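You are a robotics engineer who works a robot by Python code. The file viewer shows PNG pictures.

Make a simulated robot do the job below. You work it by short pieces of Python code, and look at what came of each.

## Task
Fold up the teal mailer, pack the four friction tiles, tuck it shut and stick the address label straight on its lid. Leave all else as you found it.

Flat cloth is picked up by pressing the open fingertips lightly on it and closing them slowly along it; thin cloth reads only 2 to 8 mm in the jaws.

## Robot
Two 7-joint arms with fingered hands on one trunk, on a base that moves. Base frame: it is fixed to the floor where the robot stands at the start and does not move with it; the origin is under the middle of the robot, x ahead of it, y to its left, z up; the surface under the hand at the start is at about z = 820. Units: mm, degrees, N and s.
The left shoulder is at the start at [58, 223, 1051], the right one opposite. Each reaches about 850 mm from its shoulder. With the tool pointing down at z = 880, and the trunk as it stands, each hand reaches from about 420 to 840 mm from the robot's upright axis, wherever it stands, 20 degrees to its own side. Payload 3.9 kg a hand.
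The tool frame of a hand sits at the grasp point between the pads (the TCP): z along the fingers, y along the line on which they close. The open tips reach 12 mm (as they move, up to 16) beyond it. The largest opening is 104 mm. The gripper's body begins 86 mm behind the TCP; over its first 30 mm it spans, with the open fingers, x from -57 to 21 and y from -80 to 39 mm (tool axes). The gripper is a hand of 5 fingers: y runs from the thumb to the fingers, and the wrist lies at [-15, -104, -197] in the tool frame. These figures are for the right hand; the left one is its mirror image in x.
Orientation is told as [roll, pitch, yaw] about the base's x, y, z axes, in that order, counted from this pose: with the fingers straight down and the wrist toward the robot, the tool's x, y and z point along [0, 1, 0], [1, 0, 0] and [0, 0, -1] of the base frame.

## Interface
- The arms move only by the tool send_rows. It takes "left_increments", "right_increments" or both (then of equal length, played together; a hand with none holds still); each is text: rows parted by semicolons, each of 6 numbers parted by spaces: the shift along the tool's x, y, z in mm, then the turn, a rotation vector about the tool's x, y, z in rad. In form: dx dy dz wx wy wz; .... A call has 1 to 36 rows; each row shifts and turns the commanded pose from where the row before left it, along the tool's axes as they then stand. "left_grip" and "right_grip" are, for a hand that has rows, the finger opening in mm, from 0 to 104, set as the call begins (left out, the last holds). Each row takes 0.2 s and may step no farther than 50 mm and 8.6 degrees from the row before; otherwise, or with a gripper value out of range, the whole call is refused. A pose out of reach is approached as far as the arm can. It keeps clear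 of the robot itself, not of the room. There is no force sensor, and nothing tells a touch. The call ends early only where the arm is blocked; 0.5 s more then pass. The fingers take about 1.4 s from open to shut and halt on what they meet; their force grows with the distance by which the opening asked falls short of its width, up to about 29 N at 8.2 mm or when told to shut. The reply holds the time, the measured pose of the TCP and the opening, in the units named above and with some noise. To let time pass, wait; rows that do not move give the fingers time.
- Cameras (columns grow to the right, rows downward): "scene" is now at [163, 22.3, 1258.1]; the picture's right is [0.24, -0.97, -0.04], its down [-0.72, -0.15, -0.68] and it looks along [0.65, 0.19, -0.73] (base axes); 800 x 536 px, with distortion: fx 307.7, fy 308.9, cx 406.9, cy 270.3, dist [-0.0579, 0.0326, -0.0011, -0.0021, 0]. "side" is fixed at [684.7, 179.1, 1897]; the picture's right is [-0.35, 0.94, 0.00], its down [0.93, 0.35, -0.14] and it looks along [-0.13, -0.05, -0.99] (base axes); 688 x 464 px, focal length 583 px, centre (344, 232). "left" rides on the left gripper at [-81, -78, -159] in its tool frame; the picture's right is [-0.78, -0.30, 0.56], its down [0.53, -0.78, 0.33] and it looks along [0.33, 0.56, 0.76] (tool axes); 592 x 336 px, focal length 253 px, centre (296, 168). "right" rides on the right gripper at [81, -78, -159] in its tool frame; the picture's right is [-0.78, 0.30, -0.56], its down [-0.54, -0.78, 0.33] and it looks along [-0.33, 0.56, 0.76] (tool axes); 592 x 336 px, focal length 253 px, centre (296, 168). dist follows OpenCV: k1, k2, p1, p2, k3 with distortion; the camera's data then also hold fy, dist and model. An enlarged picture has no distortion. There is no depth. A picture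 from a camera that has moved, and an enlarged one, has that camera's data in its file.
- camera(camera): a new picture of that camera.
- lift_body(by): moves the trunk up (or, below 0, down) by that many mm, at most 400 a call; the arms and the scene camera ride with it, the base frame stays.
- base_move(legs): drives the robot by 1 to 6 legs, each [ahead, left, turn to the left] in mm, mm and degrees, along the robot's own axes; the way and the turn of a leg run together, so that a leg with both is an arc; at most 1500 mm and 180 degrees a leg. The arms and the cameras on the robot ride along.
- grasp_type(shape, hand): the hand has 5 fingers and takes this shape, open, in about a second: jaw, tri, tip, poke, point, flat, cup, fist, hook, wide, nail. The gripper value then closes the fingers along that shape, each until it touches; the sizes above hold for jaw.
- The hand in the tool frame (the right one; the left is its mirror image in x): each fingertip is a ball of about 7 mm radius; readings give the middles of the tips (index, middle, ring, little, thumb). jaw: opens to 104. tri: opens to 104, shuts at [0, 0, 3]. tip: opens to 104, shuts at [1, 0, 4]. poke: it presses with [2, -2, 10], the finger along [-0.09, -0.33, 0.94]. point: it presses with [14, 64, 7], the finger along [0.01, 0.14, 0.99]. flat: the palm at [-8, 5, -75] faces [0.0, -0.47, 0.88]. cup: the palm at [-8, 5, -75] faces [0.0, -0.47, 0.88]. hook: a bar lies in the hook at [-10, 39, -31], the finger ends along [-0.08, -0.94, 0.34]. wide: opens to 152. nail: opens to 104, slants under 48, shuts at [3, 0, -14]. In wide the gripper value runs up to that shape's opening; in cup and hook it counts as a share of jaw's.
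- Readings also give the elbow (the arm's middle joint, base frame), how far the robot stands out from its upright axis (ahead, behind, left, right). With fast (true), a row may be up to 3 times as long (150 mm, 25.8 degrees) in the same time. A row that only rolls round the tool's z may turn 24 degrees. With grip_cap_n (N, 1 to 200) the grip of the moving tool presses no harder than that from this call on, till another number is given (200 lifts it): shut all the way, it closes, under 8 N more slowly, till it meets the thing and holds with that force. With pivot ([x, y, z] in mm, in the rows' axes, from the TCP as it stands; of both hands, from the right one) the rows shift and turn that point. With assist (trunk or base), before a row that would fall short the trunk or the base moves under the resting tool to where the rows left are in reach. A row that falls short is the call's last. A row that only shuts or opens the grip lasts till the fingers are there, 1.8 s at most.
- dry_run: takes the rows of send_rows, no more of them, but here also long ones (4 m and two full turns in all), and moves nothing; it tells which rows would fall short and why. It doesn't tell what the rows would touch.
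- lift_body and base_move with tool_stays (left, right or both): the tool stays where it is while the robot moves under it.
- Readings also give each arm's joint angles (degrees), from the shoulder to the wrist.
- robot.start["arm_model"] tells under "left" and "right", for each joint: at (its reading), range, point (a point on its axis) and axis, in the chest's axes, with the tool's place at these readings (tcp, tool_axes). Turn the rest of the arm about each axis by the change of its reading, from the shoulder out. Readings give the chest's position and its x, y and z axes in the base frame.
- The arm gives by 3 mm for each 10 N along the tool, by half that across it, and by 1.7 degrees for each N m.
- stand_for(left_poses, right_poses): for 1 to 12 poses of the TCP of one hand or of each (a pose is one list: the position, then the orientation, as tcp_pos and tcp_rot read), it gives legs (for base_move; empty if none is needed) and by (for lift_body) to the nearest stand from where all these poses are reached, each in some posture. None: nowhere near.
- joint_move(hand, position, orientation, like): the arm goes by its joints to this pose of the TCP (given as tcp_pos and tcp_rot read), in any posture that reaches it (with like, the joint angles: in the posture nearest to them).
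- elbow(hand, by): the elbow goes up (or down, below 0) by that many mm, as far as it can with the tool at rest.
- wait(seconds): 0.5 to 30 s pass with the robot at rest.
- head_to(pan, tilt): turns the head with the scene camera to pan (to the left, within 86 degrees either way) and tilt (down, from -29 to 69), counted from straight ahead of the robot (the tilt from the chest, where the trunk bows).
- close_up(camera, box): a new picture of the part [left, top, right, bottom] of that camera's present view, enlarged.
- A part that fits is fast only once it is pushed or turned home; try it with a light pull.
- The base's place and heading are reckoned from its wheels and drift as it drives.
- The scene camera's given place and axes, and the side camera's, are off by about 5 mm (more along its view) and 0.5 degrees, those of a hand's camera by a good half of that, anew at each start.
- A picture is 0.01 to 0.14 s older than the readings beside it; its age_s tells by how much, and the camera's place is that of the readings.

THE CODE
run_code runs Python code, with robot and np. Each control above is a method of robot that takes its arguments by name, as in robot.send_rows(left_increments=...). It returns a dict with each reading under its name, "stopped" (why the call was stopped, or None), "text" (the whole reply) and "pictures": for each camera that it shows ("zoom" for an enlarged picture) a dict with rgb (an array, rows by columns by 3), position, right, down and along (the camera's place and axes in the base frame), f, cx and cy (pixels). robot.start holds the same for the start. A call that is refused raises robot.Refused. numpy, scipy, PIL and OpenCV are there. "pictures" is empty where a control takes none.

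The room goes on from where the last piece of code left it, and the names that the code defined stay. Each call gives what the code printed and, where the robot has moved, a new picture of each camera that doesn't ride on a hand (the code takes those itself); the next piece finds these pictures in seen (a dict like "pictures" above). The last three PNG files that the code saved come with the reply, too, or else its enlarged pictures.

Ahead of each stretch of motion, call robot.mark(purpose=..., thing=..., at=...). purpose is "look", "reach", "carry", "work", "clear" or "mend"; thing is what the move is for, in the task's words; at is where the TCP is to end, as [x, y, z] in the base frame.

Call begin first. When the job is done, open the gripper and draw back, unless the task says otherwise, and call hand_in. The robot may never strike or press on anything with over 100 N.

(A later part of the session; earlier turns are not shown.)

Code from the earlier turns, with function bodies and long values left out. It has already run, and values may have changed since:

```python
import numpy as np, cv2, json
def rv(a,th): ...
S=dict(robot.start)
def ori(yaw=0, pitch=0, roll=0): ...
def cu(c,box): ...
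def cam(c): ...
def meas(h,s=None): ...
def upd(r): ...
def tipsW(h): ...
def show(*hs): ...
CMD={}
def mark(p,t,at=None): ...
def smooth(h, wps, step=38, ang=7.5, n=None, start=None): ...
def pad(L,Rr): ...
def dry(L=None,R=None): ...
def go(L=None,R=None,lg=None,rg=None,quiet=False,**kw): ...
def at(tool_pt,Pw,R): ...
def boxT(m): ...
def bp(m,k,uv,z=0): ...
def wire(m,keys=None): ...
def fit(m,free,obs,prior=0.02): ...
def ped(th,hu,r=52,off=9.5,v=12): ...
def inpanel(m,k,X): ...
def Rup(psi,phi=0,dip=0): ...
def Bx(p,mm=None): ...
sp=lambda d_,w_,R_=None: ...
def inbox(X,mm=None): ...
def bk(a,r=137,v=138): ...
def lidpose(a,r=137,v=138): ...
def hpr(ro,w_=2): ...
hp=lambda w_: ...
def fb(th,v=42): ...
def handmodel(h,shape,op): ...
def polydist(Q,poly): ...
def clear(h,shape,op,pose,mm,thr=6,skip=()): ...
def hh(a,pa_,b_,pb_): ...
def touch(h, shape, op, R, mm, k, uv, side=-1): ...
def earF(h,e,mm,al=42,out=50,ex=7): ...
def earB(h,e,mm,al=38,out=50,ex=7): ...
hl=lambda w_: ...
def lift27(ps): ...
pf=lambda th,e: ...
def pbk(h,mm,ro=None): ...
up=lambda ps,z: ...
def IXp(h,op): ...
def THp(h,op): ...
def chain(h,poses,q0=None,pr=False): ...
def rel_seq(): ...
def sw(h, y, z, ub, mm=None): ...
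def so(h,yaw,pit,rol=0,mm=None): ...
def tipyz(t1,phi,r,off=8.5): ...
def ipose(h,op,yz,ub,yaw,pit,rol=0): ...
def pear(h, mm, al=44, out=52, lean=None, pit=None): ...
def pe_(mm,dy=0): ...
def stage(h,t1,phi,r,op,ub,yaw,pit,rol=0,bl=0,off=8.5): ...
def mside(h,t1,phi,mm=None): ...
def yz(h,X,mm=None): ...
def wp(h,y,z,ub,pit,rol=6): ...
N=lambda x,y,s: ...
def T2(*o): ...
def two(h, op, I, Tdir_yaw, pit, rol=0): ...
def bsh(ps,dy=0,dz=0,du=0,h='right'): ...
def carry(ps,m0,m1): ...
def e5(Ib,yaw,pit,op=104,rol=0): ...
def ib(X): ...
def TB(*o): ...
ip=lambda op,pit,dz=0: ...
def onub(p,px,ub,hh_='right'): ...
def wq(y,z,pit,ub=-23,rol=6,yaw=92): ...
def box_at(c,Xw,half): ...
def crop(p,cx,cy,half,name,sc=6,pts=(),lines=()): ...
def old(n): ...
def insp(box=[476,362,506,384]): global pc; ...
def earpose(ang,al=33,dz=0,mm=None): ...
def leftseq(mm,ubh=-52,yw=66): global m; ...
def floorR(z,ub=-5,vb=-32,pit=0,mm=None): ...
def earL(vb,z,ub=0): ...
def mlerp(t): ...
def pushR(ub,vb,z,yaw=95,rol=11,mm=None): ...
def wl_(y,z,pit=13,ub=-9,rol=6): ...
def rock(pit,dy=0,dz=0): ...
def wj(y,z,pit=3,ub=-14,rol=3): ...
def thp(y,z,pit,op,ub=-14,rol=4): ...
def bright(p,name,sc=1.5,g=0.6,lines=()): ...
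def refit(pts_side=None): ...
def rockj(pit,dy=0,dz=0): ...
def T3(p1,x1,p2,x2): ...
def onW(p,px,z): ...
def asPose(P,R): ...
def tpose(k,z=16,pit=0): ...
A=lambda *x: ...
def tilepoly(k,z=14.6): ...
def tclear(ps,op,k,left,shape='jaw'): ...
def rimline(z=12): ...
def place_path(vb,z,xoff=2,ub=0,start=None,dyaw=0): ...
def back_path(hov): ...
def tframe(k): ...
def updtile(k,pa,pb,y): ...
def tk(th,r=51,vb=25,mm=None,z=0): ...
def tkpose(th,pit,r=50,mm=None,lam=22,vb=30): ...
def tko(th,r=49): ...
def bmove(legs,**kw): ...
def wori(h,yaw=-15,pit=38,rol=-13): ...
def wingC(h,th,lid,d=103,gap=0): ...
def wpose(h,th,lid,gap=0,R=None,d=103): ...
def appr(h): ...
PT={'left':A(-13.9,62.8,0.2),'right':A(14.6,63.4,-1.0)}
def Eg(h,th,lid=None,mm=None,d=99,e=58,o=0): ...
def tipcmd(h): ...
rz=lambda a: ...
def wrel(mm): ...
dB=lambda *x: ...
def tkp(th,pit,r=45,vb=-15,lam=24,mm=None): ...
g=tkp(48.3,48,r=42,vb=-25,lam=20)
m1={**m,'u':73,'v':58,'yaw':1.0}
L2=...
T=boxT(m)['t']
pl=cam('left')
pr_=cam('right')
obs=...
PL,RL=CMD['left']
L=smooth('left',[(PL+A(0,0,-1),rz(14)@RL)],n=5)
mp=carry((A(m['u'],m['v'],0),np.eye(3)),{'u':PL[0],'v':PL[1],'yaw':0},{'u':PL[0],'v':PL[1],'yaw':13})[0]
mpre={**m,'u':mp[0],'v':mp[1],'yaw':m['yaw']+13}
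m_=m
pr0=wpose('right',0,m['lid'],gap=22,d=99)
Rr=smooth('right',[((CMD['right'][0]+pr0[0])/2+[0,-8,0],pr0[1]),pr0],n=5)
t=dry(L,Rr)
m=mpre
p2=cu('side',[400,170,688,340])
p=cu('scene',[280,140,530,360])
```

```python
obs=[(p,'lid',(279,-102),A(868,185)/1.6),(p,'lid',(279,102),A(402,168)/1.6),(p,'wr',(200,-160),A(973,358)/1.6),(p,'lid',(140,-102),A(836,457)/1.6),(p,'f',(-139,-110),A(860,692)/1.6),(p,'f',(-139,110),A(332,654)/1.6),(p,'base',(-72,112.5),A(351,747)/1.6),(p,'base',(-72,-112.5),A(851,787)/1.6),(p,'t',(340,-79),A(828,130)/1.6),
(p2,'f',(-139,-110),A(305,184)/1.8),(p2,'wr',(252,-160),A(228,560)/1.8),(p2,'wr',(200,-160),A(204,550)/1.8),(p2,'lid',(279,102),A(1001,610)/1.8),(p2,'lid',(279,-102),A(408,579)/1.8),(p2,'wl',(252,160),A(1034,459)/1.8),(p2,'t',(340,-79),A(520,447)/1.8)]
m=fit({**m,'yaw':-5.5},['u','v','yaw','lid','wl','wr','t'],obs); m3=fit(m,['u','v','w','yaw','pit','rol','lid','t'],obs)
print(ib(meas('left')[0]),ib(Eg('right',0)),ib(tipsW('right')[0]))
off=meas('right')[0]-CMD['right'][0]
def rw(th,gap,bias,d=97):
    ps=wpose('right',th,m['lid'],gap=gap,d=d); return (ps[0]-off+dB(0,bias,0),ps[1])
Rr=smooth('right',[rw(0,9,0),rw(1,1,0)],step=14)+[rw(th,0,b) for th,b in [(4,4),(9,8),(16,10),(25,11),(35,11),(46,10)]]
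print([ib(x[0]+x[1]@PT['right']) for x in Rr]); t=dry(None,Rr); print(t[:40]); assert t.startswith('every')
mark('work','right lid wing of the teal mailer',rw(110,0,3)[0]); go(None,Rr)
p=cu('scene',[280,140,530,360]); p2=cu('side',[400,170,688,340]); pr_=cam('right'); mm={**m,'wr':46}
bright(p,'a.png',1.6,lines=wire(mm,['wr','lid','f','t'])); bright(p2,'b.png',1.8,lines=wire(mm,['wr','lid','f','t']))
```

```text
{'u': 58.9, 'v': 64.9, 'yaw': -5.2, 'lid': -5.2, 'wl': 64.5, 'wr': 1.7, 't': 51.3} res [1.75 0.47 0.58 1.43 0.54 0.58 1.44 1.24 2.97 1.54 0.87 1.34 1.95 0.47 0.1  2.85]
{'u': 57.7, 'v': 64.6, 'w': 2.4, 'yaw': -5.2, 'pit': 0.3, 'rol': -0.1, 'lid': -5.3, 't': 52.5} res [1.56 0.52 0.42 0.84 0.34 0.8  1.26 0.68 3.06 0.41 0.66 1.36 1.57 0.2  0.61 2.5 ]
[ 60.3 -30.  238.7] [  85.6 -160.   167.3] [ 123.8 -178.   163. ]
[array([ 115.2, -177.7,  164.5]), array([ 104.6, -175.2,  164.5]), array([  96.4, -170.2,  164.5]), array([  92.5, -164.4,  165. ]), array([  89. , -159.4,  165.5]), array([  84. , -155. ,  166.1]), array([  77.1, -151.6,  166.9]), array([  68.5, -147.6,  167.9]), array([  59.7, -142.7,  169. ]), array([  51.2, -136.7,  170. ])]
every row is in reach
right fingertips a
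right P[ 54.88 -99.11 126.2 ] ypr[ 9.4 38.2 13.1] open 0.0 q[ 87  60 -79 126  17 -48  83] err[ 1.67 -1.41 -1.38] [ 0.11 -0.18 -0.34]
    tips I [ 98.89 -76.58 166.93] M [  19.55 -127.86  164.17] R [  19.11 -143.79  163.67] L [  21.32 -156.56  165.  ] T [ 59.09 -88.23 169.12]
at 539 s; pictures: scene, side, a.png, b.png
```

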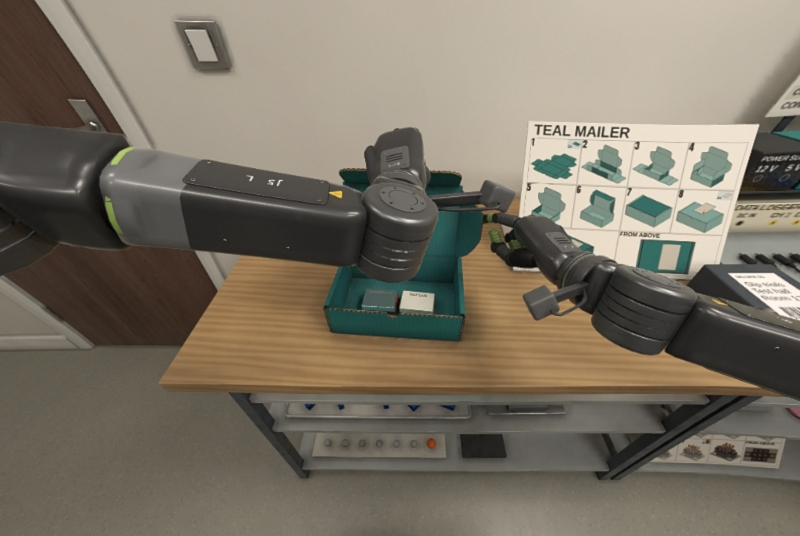

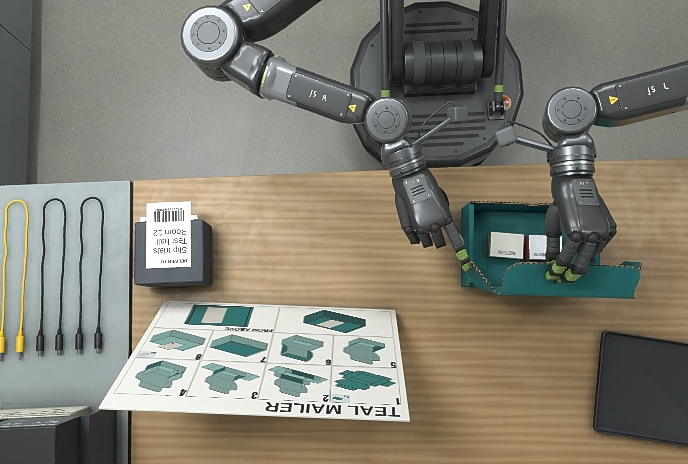

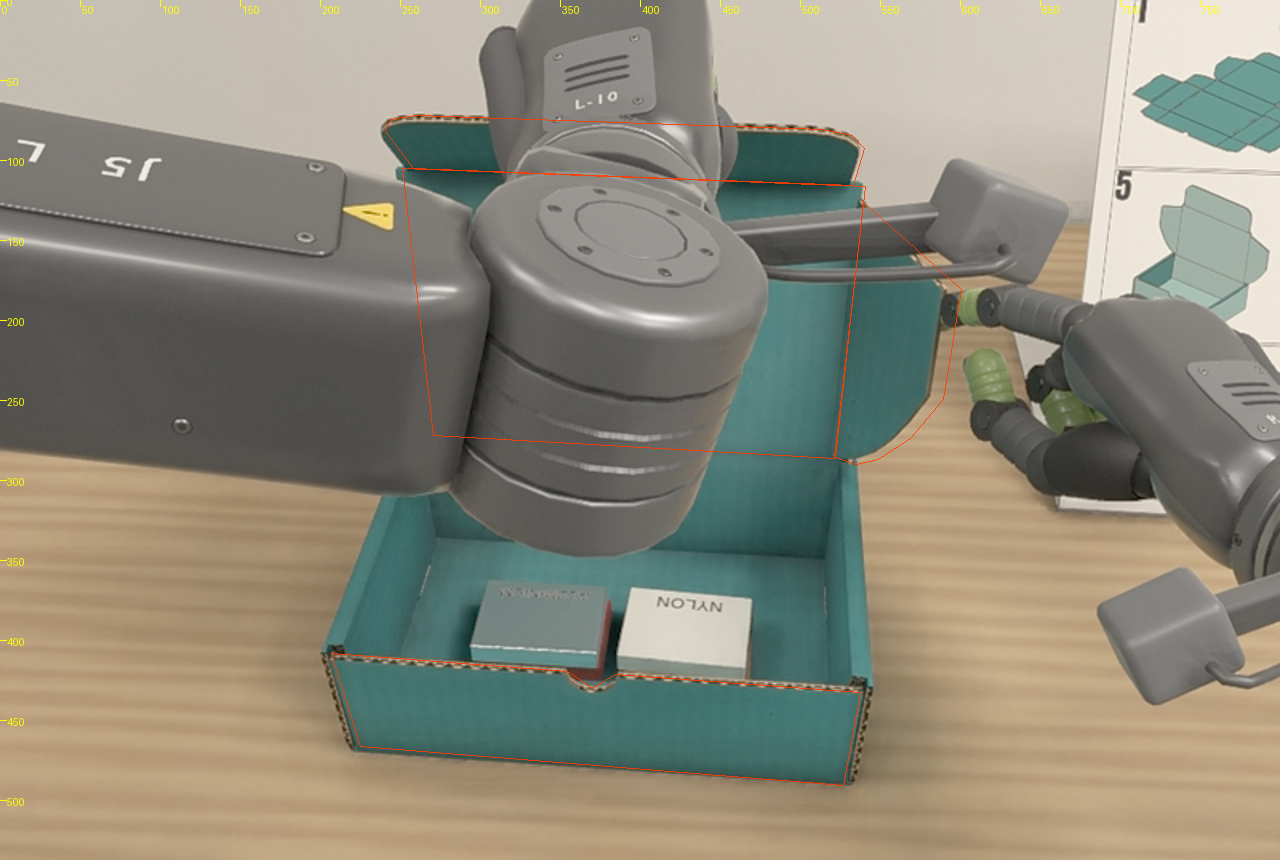

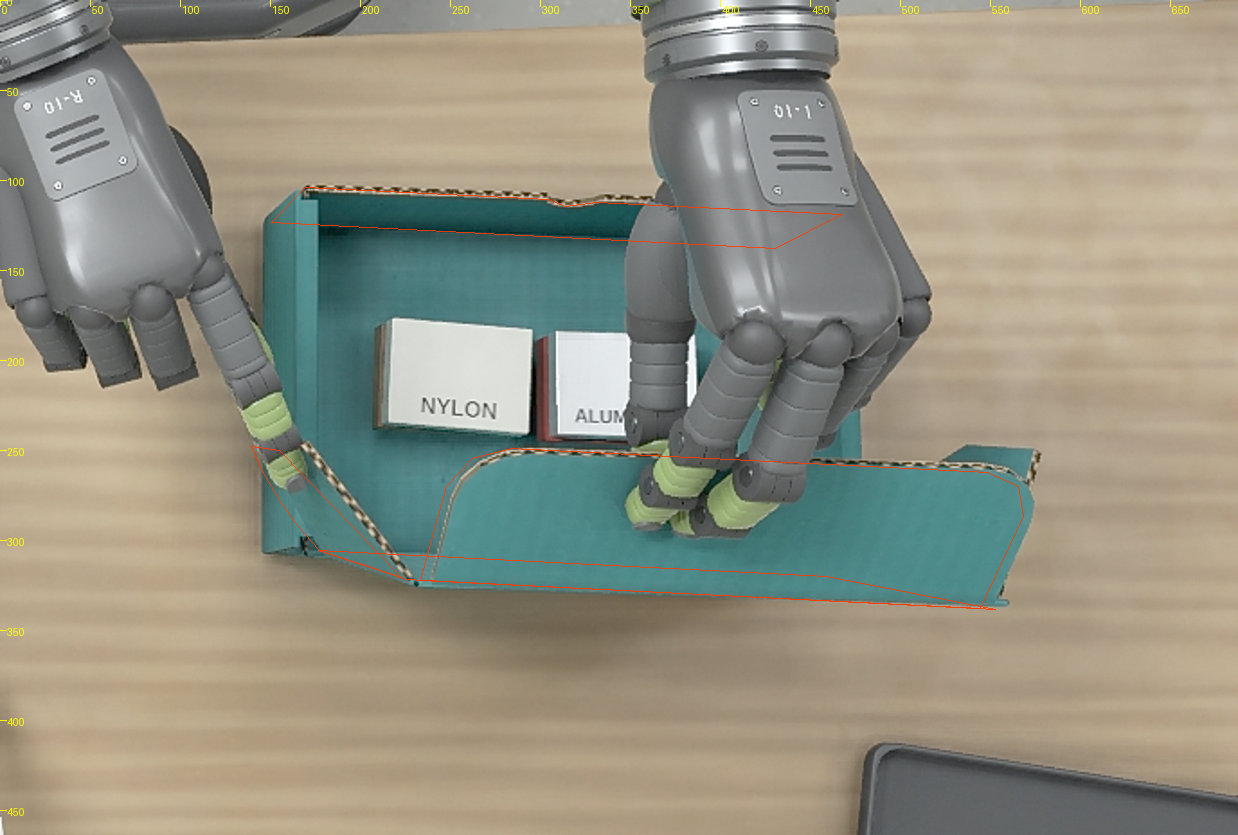

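```python
m['wr']=55
def rw2(th,e,o=8.4,bias=0,d=97,dy=0):
    C=Eg('right',th,d=d,e=e,o=o)+dB(0,bias,0); ps=at(PT['right'],C,rz(dy)@wori('right')); return (ps[0]-off,ps[1])
Rr=[rw2(62,49,bias=5,dy=2),rw2(76,48,bias=4.5,dy=5),rw2(90,46,bias=4,dy=8),rw2(103,44.5,bias=4,dy=10),rw2(113,43,bias=4,dy=11),rw2(118,42.5,bias=4,dy=11)]
back=[rw2(105,44,bias=2,dy=10),rw2(85,46,bias=1,dy=7),rw2(66,48,dy=3),rw2(56,48,dy=2)]
PL,RL=meas('left'); cl=PL+RL@A(-84,-84,-168)
print([round(np.linalg.norm(x[0]+x[1]@A(84,-84,-168)-cl)) for x in Rr],[clear('right','point',0,x,{**m,'wr':th},thr=5) for x,th in zip(Rr,(68,82,95,108,118,122))])
t=dry(None,Rr+back); print(t[:40]); assert t.startswith('every')
go(None,Rr); p2=cu('side',[400,170,688,340]); bright(p2,'b.png',1.5,lines=wire({**m,'wr':118},['wr','lid','f','t'])); p=cu('scene',[280,140,530,360]); bright(p,'a.png',1.5,lines=wire({**m,'wr':118},['wr','lid','f','t']))
```

```text
[113, 115, 114, 111, 108, 106] ['wr:I0', 'wr:I1', 'wr:I0', 'wr:I0', 'wr:I1', 'wr:I0']
every row is in reach
right fingertips a
right P[ 56.21 -53.89 127.8 ] ypr[20.6 38.  13.4] open 0.0 q[ 89  56 -80 121  24 -37  75] err[ 1.44 -0.34 -0.75] [0.29 0.11 0.05]
    tips I [ 94.96 -25.08 168.61] M [ 27.43 -89.15 165.81] R [  30.13 -104.86  165.26] L [  34.83 -116.94  166.54] T [ 58.39 -42.51 170.74]
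at 541 s; pictures: scene, side, b.png, a.png
```

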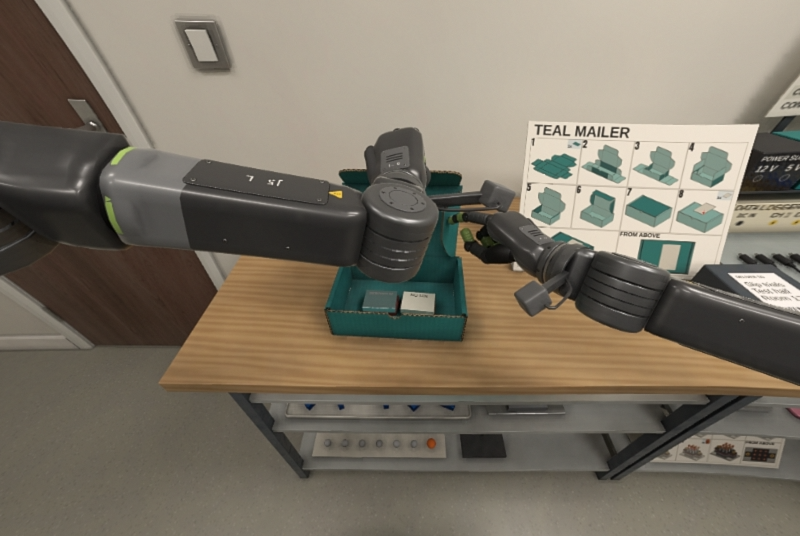

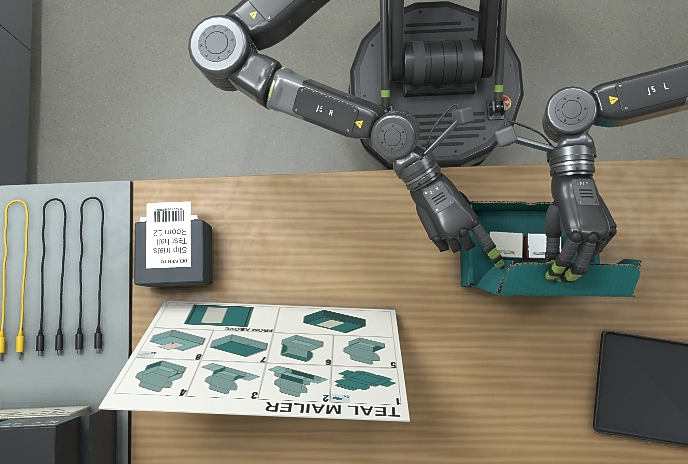

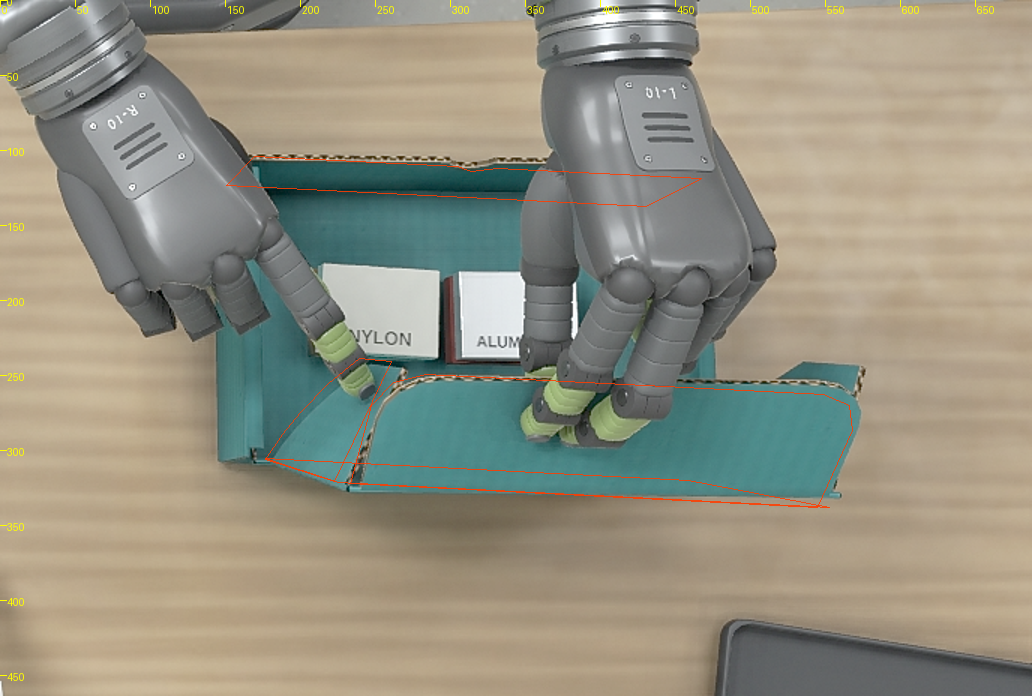

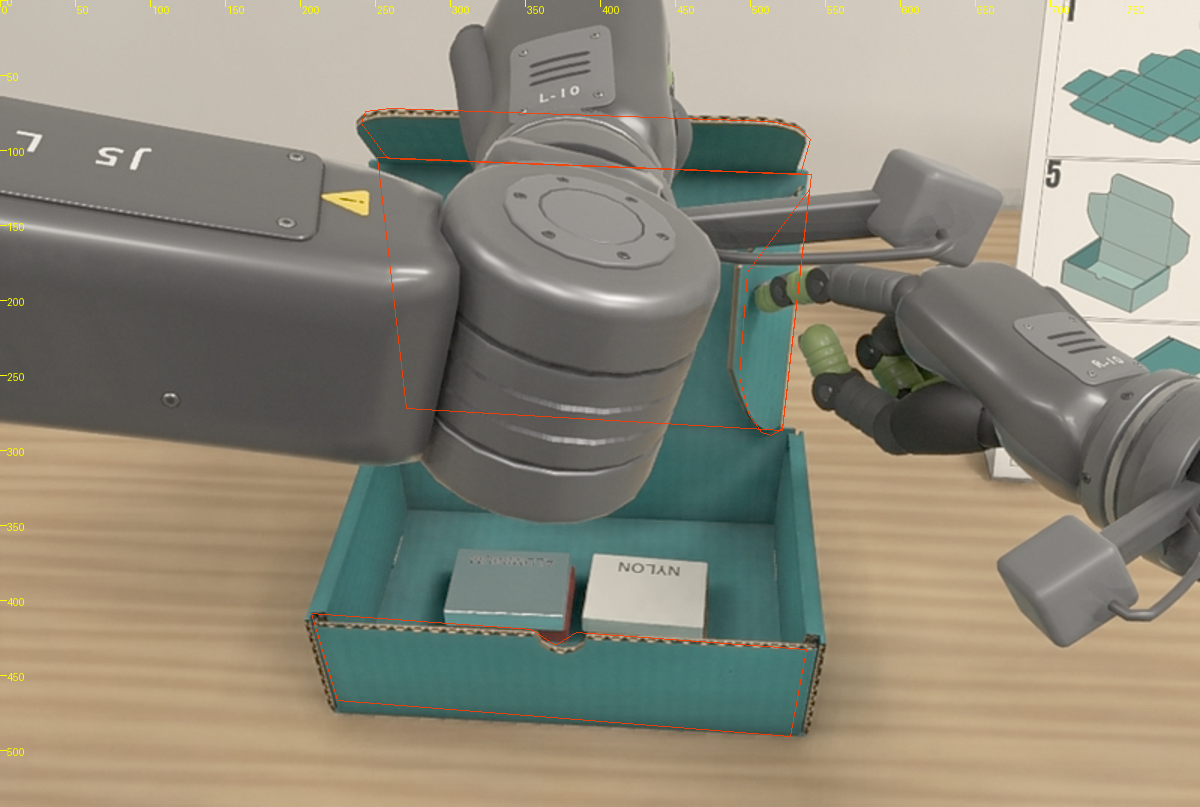

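```python
m.update(u=57.5,v=64.5,yaw=-4.0,lid=-4.5)
PL,RL=CMD['left']
def lw(th,e,o=8.4,d=99,dy=-7,lid=None,bias=0): 
    return at(PT['left'],Eg('left',th,d=d,e=e,o=o,lid=lid)+dB(0,-bias,0),rz(dy)@wori('left'))
tg=lw(64,47,o=17); hvL=(tg[0]+dB(-40,42,25),tg[1])
L=smooth('left',[(PL-RL[:,2]*42,RL),(Bx([-22,70,255]),ori(m['yaw']-12,43,-16)),(Bx([-35,175,190]),tg[1]),hvL],step=44)
print([clear('left','tri',50,x,{**m,'wr':62},thr=10) for x in L],clear('left','point',0,hvL,m,thr=30),clear('left','tri',104,hvL,m,thr=30))
L2=smooth('left',[tg],start=hvL,step=25)
t=dry(L+L2,back); print(t[:40]); assert t.startswith('every')
go(None,back,quiet=True)
mark('clear','tuck flap of the teal mailer',hvL[0]); go([CMD['left']],lg=45,quiet=True); print(S['left_opening']); assert S['left_opening']>30
mark('reach','left lid wing of the teal mailer',tg[0]); go(L,quiet=True); upd(robot.grasp_type(shape='point',hand='left')); show()
m['wr']=62
p2=cu('side',[400,170,688,340]); bright(p2,'b.png',1.8,lines=wire(m,['wl','wr','lid','f','t'])); p=cu('scene',[280,140,530,360]); bright(p,'a.png',1.6,lines=wire(m,['wl','wr','lid','f','t']))
```

```text
['', '', '', '', '', '', '', '', '', '']  
every row is in reach
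left fingertips at
46.1
left P[ 43.1  276.72 154.9 ] ypr[-25.8  38.  -13.1] open 0.0 q[ 149   69 -148  114   44    3   67] err[ 0.15  0.34 -0.24] [-0.07  0.03  0.14]
    tips I [ 81.98 243.71 200.38] M [ 20.26 311.56 188.93] R [ 23.19 328.98 190.23] L [ 29.2  338.23 187.16] T [ 44.53 262.81 197.64]
right P[ 53.37 -97.28 126.8 ] ypr[11.8 37.9 12.9] open 0.0 q[ 87  61 -79 125  19 -45  81] err[ 1.06  0.47 -1.  ] [-0.1   0.08 -0.06]
    tips I [ 97.66 -74.78 168.41] M [  19.39 -127.27  165.03] R [  19.57 -143.21  164.6 ] L [  22.3  -155.88  165.97] T [ 57.34 -86.08 169.66]
at 549 s; pictures: scene, side, b.png, a.png
```

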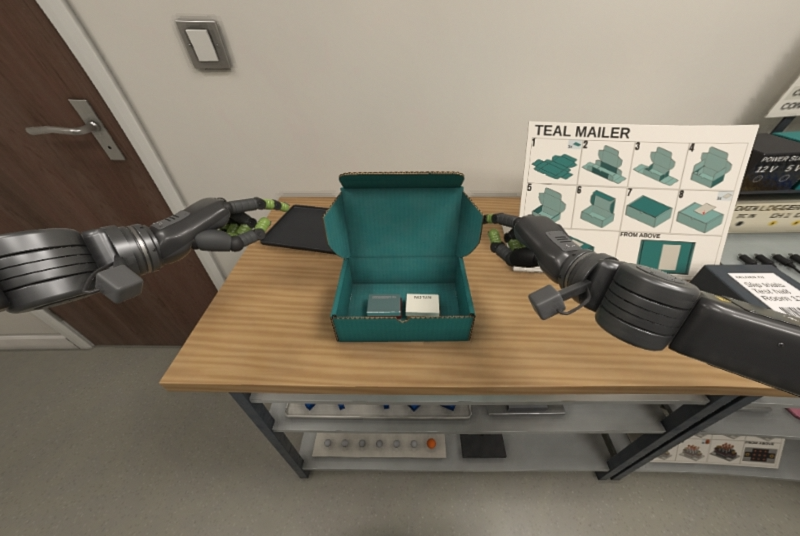

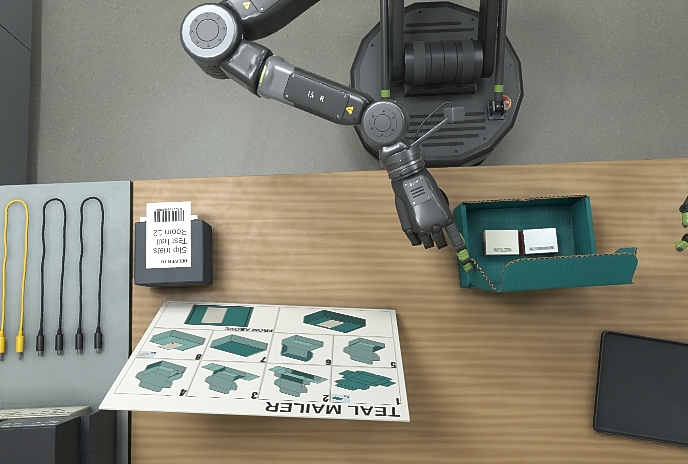

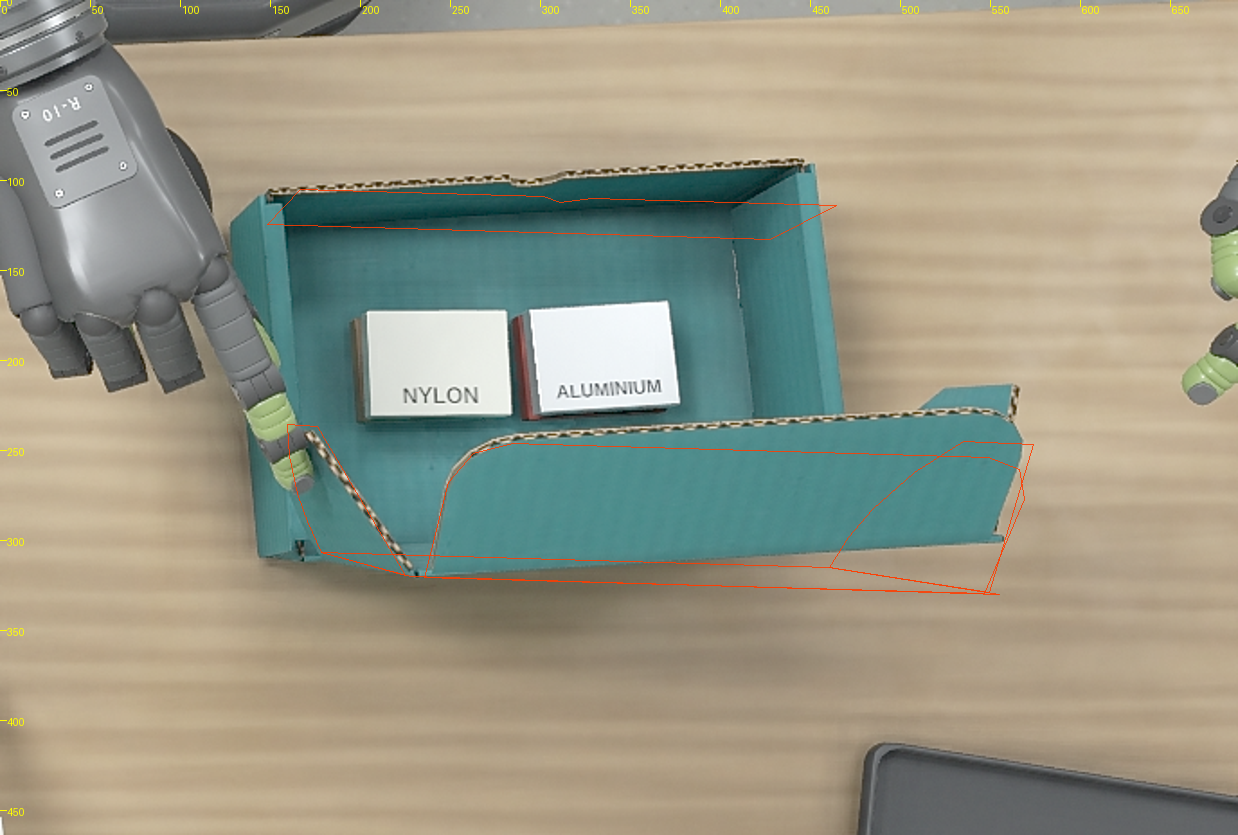

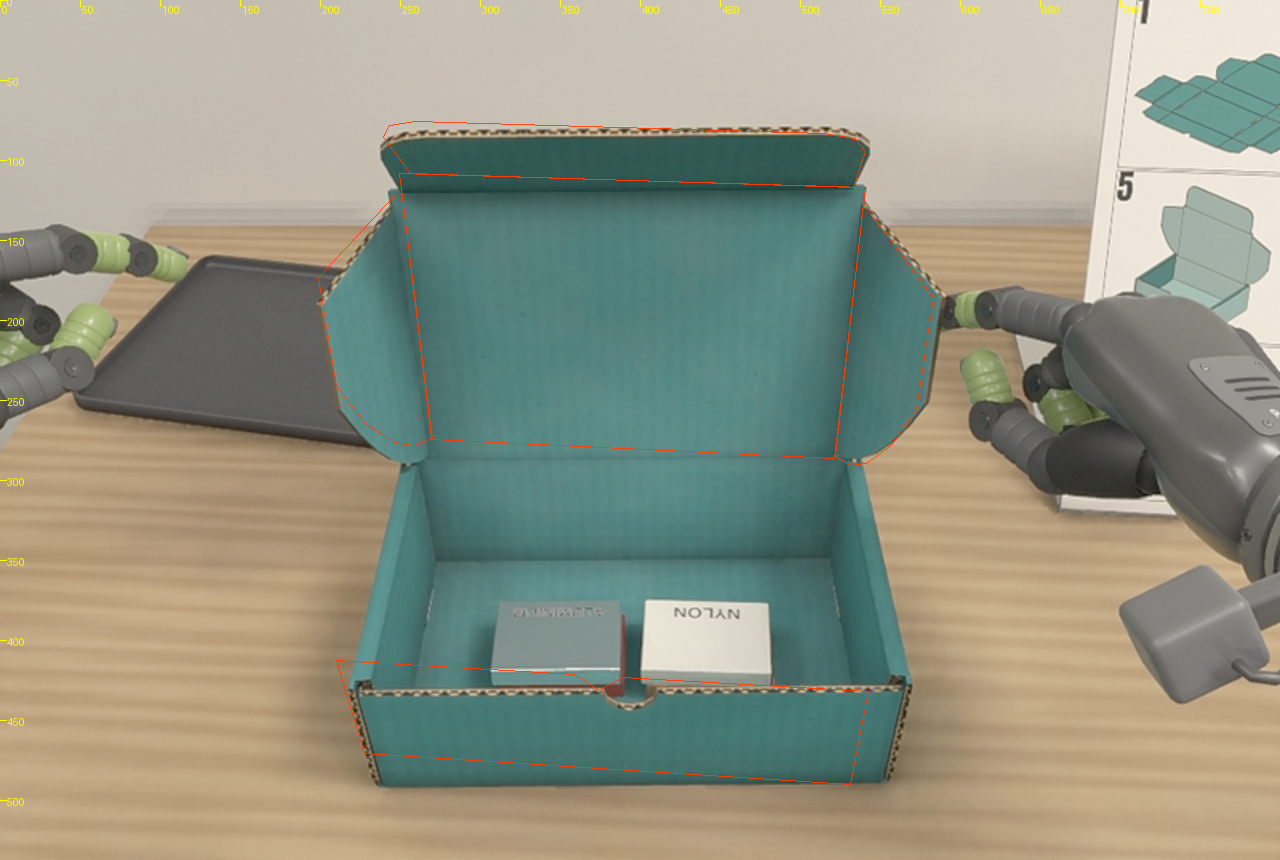

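```python
obs=[(p,'lid',(279,-102),A(865,187)/1.6),(p,'lid',(279,102),A(389,190)/1.6),(p,'wr',(200,-160),A(931,404)/1.6),(p,'wr',(252,-160),A(942,298)/1.6),(p,'wl',(252,160),A(321,303)/1.6),(p,'wl',(200,160),A(339,408)/1.6),(p,'f',(-139,-110),A(902,688)/1.6),(p,'f',(-139,110),A(362,692)/1.6),(p,'base',(-72,112.5),A(378,785)/1.6),(p,'base',(-72,-112.5),A(890,781)/1.6),(p,'t',(340,-79),A(835,130)/1.6),(p,'t',(340,79),A(414,133)/1.6),
(p2,'f',(-139,-110),A(270,193)/1.8),(p2,'f',(-139,110),A(803,162)/1.8),(p2,'wr',(252,-160),A(310,432)/1.8),(p2,'lid',(279,102),A(1003,540)/1.8),(p2,'lid',(279,-102),A(416,577)/1.8),(p2,'wl',(252,160),A(1015,386)/1.8),(p2,'t',(340,-79),A(515,438)/1.8)]
m=fit({**m,'yaw':0.8},['u','v','yaw','lid','wl','wr','t'],obs); wrel(m)
offs={h:meas(h)[0]-CMD[h][0] for h in PT}
def ww(h,th,lid,e=46,o=8.4,d=101,bias=0,yaw=-19,pit=38):
    s=1 if h=='left' else -1
    ps=at(PT[h],Eg(h,th,d=d,e=e,o=o,lid=lid)+dB(0,-s*bias,0),wori(h,yaw,pit)); return (ps[0]-offs[h],ps[1])
print(ib(tipcmd('right')+offs['right']),ib(Eg('right',62,d=99,e=47,o=8.4)))
l0=m['lid']
La=smooth('left',[ww('left',64,l0,e=48,o=24),ww('left',64,l0,e=48,o=10)],step=28)
sq=[(70,l0,47.5,1.5),(80,l0,46.5,3),(90,l0,45.5,3),(95,l0,45,3)]
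cl=[(95,ld,45,3) for ld in (0,6,13,21,30,38,46,52,56)]
L=La+[ww('left',a,b_,e=e,bias=bi) for a,b_,e,bi in sq+cl]
Rr=[CMD['right']]*len(La)+[ww('right',a,b_,e=e,bias=bi,yaw=-14-min(i,3)*1.6) for i,(a,b_,e,bi) in enumerate(sq+cl)]
print(dry(L,Rr)[:600])
chain('left',L[::3]+L[-1:],pr=True); chain('right',Rr[3::3]+Rr[-1:],pr=True);
```

```text
{'u': 49.6, 'v': 58.1, 'yaw': 1.0, 'lid': -3.9, 'wl': 66.2, 'wr': 61.7, 't': 48.7} res [0.96 0.75 2.41 0.55 1.15 2.44 0.95 1.49 0.76 2.57 1.44 0.45 0.72 1.19 1.07 1.88 0.86 0.66 3.1 ]
left I d,e,o [127.1  79.9  55.5]; left T d,e,o [120.8 121.4  58.8]; right I d,e,o [96.3 48.1 10.1]; right T d,e,o [93.6 88.7  0.3]; 
[  44.9 -132.8  169.2] [  46.  -131.5  171.1]
every row is in reach
left fingertips at the last pose, as now bent (base frame): [[379.0, 526.0, 915.0], [290.0, 553.0, 903.0], [285.0, 569.0, 905.0], [285.0, 581.0, 902.0], [337.0, 524.0, 912.0]]
right fingertips at the last pose, as now bent (base frame): [[462.0, 337.0, 909.0], [422.0, 252.0, 906.0], [431.0, 238.0, 906.0], [439.0, 228.0, 907.0], [433.0, 307.0, 911.0]]
[ 50. 266. 146.] [-24.21  38.   -13.  ] [ 136.   70. -133.  113.   41.   -3.   68.] 0.0
[ 51. 218. 132.] [-18.  38. -13.] [ 117.   67. -113.  121.   16.  -23.   91.] 0.0
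[ 45. 193. 133.] [-18.  38. -13.] [ 115.   64. -111.  123.   14.  -28.   94.] 0.0
[ 27. 189. 125.] [-18.  38. -13.] [ 114.   65. -110.  127.   12.  -31.   95.] 0.0
[ -8. 189.  95.] [-18.  38. -13.] [ 107.   69. -110.  133.    2.  -34.  100.] 0.0
[-26. 188.  58.] [-18.  38. -13.] [  99.   70. -110.  135.  -10.  -36.  105.] 0.0
[-28. 188.  50.] [-18.  38. -13.] [  97.   70. -110.  135.  -13.  -37.  107.] 0.0
[ 52. -98. 128.] [11.8 38.  13. ] [ 87.  61. -79. 125.  19. -45.  80.] 0.0
[ 48. -77. 132.] [18.2 38.  13. ] [ 89.  60. -80. 124.  24. -38.  76.] 0.0
[ 31. -75. 125.] [19.8 38.  13. ] [ 88.  62. -80. 126.  22. -38.  77.] 0.0
[ -4. -75.  95.] [19.8 38.  13. ] [ 80.  65. -80. 133.  12. -40.  82.] 0.0
[-22. -76.  57.] [19.8 38.  13. ] [ 72.  66. -80. 135.   1. -40.  87.] 0.0
[-24. -76.  49.] [19.8 38.  13. ] [ 71.  66. -80. 134.  -2. -39.  88.] 0.0
at 549 s; pictures: scene, side
```

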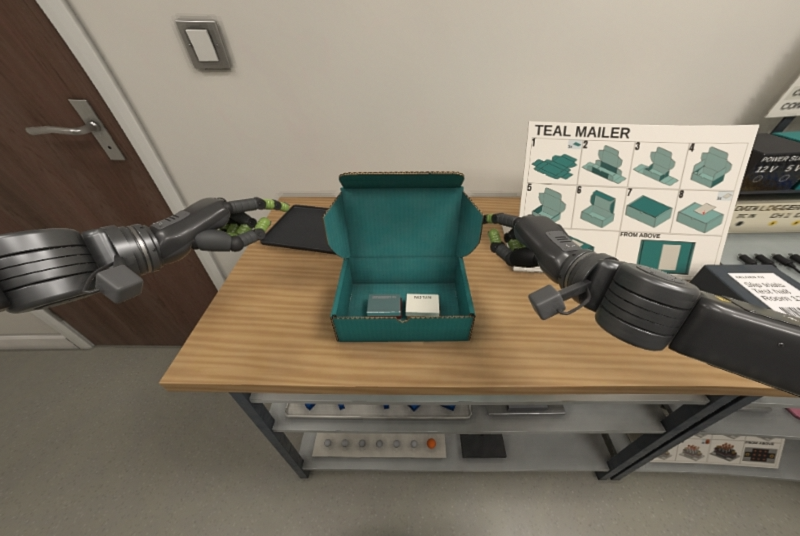

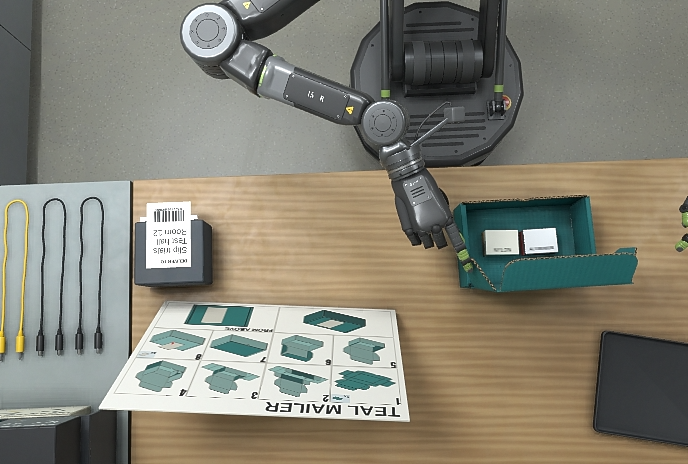

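```python
n0=len(La); mark('work','lid wings of the teal mailer',L[-1][0])
go(L[:n0+4],Rr[:n0+4])
mm={**m,'wl':95,'wr':95}
p=cu('scene',[280,140,530,360]); p2=cu('side',[400,170,688,340]); bright(p2,'b.png',1.8,lines=wire(mm,['wl','wr','lid','f','t'])); bright(p,'a.png',1.6,lines=wire(mm,['wl','wr','lid','f','t'])); wrel(mm)
```

```text
left P[ 44.45 188.83 133.1 ] ypr[-17.4  38.1 -13.5] open 95.9 q[ 108   65 -102  124   18  -31   88] err[-0.27 -0.68 -0.04] [-0.41  0.02  0.29]
    tips I [ 85.31 163.17 175.52] M [ 14.34 222.92 171.07] R [ 16.72 238.64 170.12] L [ 18.64 250.35 171.11] T [ 47.22 177.2  175.53]
right P[ 51.26 -74.7  129.8 ] ypr[19.6 38.1 13. ] open 95.8 q[ 89  60 -80 123  25 -37  74] err[ 2.49 -0.36 -2.69] [ 0.03 -0.09 -0.2 ]
    tips I [ 90.88 -46.94 170.15] M [  21.59 -109.15  167.87] R [  23.95 -124.91  167.4 ] L [  28.38 -137.09  168.75] T [ 53.54 -63.17 172.69]
left I d,e,o [102.6  46.    6.5]; left T d,e,o [99.  82.3 24.4]; right I d,e,o [97.4 43.5  7.6]; right T d,e,o [96.3 79.7 26.4];
at 551 s; pictures: scene, side, b.png, a.png
```

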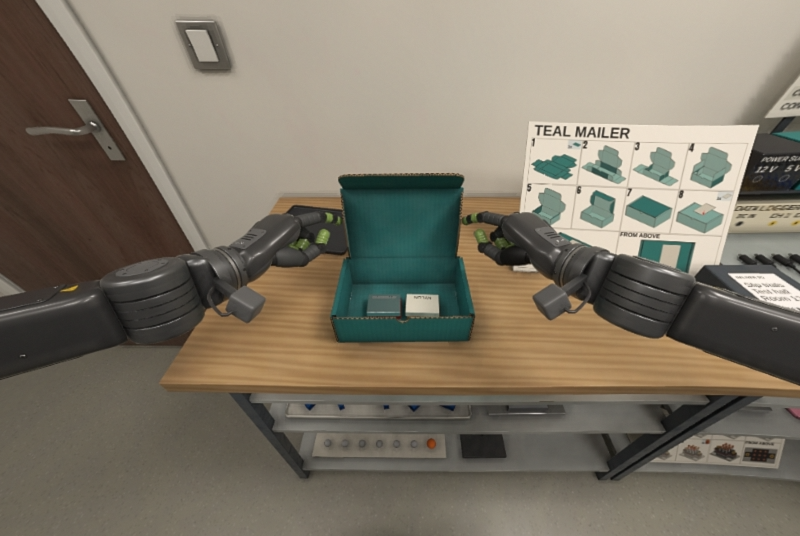

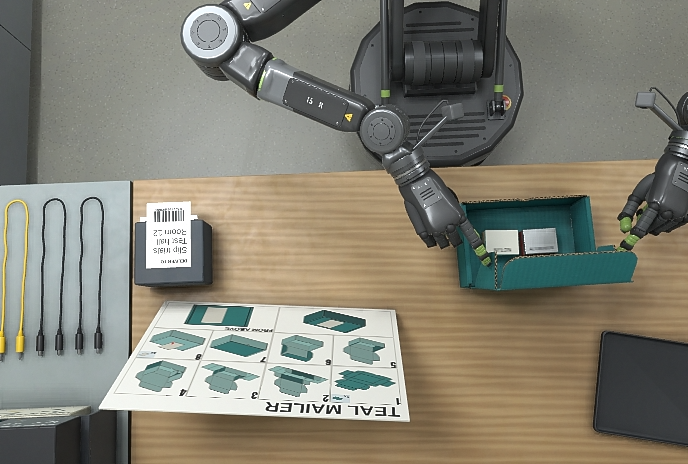

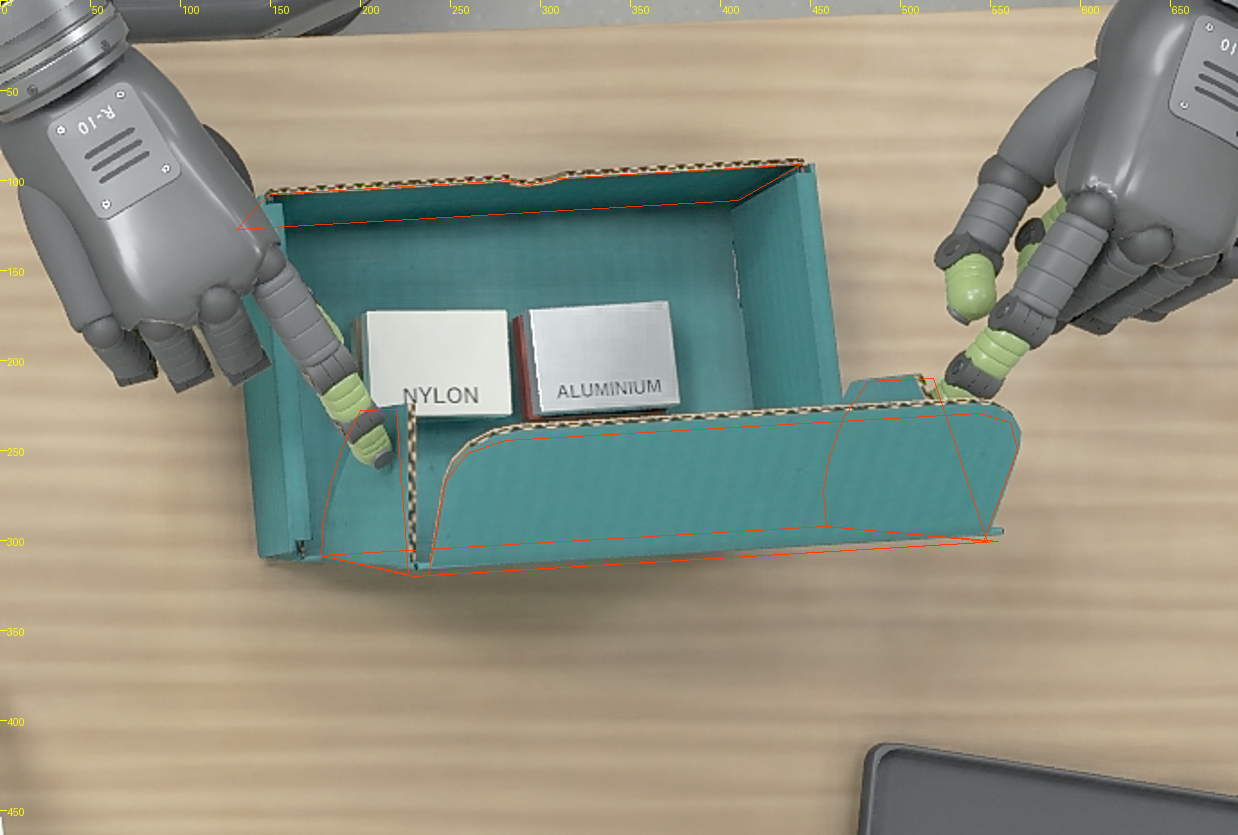

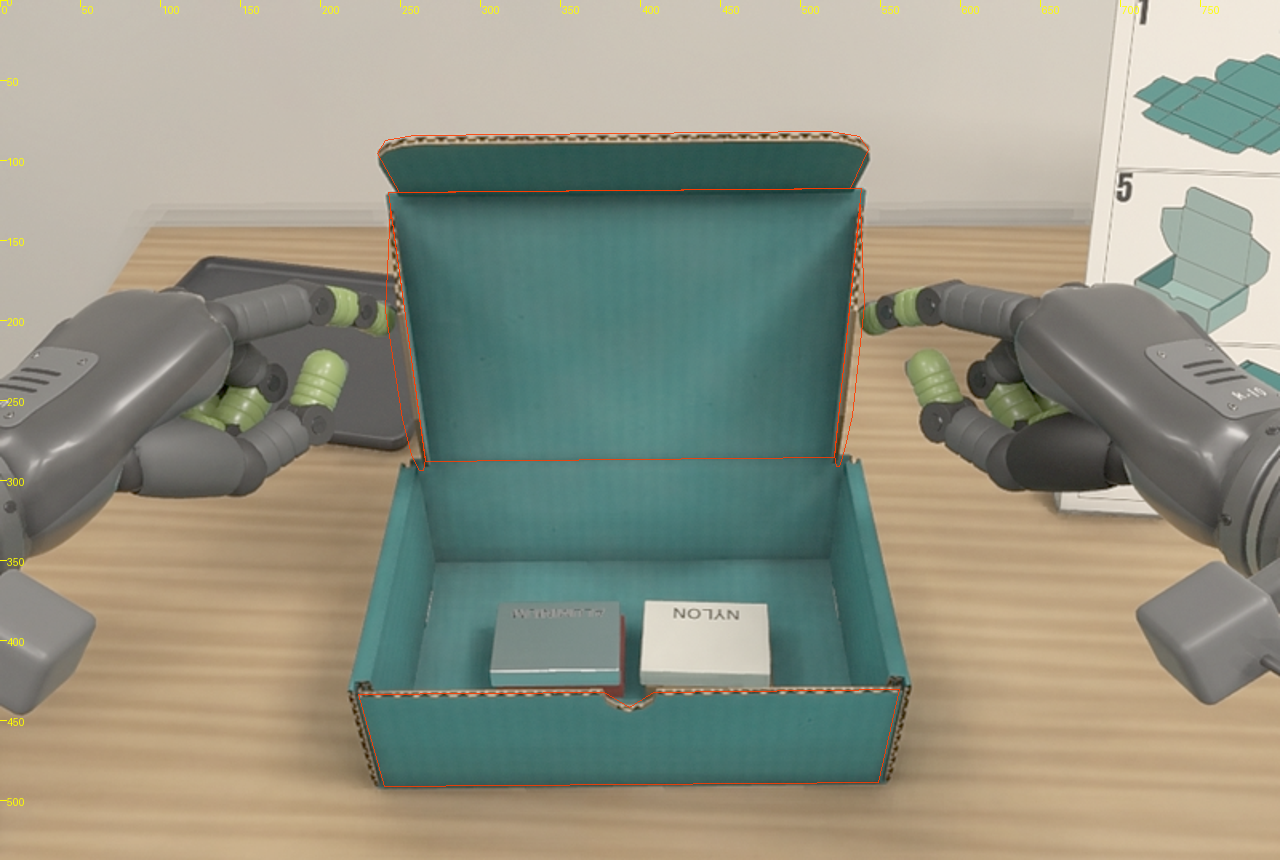

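```python
m.update(lid=-2.5,wl=99,wr=100)
Hh=bp(m,'lid',(140,0)); axv=dB(0,1,0); print(ib(Hh))
C0={h:tipcmd(h) for h in PT}; R0={h:CMD[h][1] for h in PT}
def lidrot(X,a): return Hh+rv(axv,-a)@(np.array(X)-Hh)
def cw(h,a,out=1.5):
    s=1 if h=='left' else -1; return at(PT[h],lidrot(C0[h],a)+axv*s*out,R0[h])
As=[2,6,12,19,27]
L=[cw('left',a) for a in As]; Rr=[cw('right',a) for a in As]; print([ib(x[0]+x[1]@PT['left']) for x in L])
go(L,Rr)
mm={**m,'lid':24.5,'wl':97,'wr':97}
p=cu('scene',[280,140,530,360]); p2=cu('side',[400,170,688,340]); bright(p2,'b.png',1.8,lines=wire(mm,['wl','wr','lid','f','t'])); bright(p,'a.png',1.6,lines=wire(mm,['wl','wr','lid','f','t']))
pr_=cam('right'); bright(pr_,'c.png',2,lines=wire(mm,['wr','lid']))
```

```text
[73.9 -0.  69. ]
[array([ 34.4, 104.6, 172.8]), array([ 27.3, 104.6, 169.8]), array([ 17. , 104.6, 164.4]), array([  5.8, 104.6, 156.7]), array([ -5.8, 104.6, 146.4])]
left P[ -0.34 190.41 105.9 ] ypr[-17.6  38.1 -13.4] open 0.0 q[ 100   70 -100  132    8  -34   92] err[-1.21  0.16  0.49] [-0.33  0.    0.15]
    tips I [ 40.93 164.38 147.31] M [-30.38 224.53 143.9 ] R [-27.96 240.24 142.97] L [-26.01 251.94 143.98] T [  2.38 178.72 148.32]
right P[  5.6  -76.23 101.8 ] ypr[19.8 38.  13. ] open 0.0 q[ 81  64 -78 132  16 -39  80] err[ 0.87  0.38 -2.47] [ 0. -0.  0.]
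    tips I [ 45.48 -47.68 142.58] M [ -23.89 -110.75  139.93] R [ -21.47 -126.51  139.47] L [ -17.   -138.67  140.82] T [  7.91 -64.66 144.68]
at 553 s; pictures: scene, side, b.png, a.png, c.png
```

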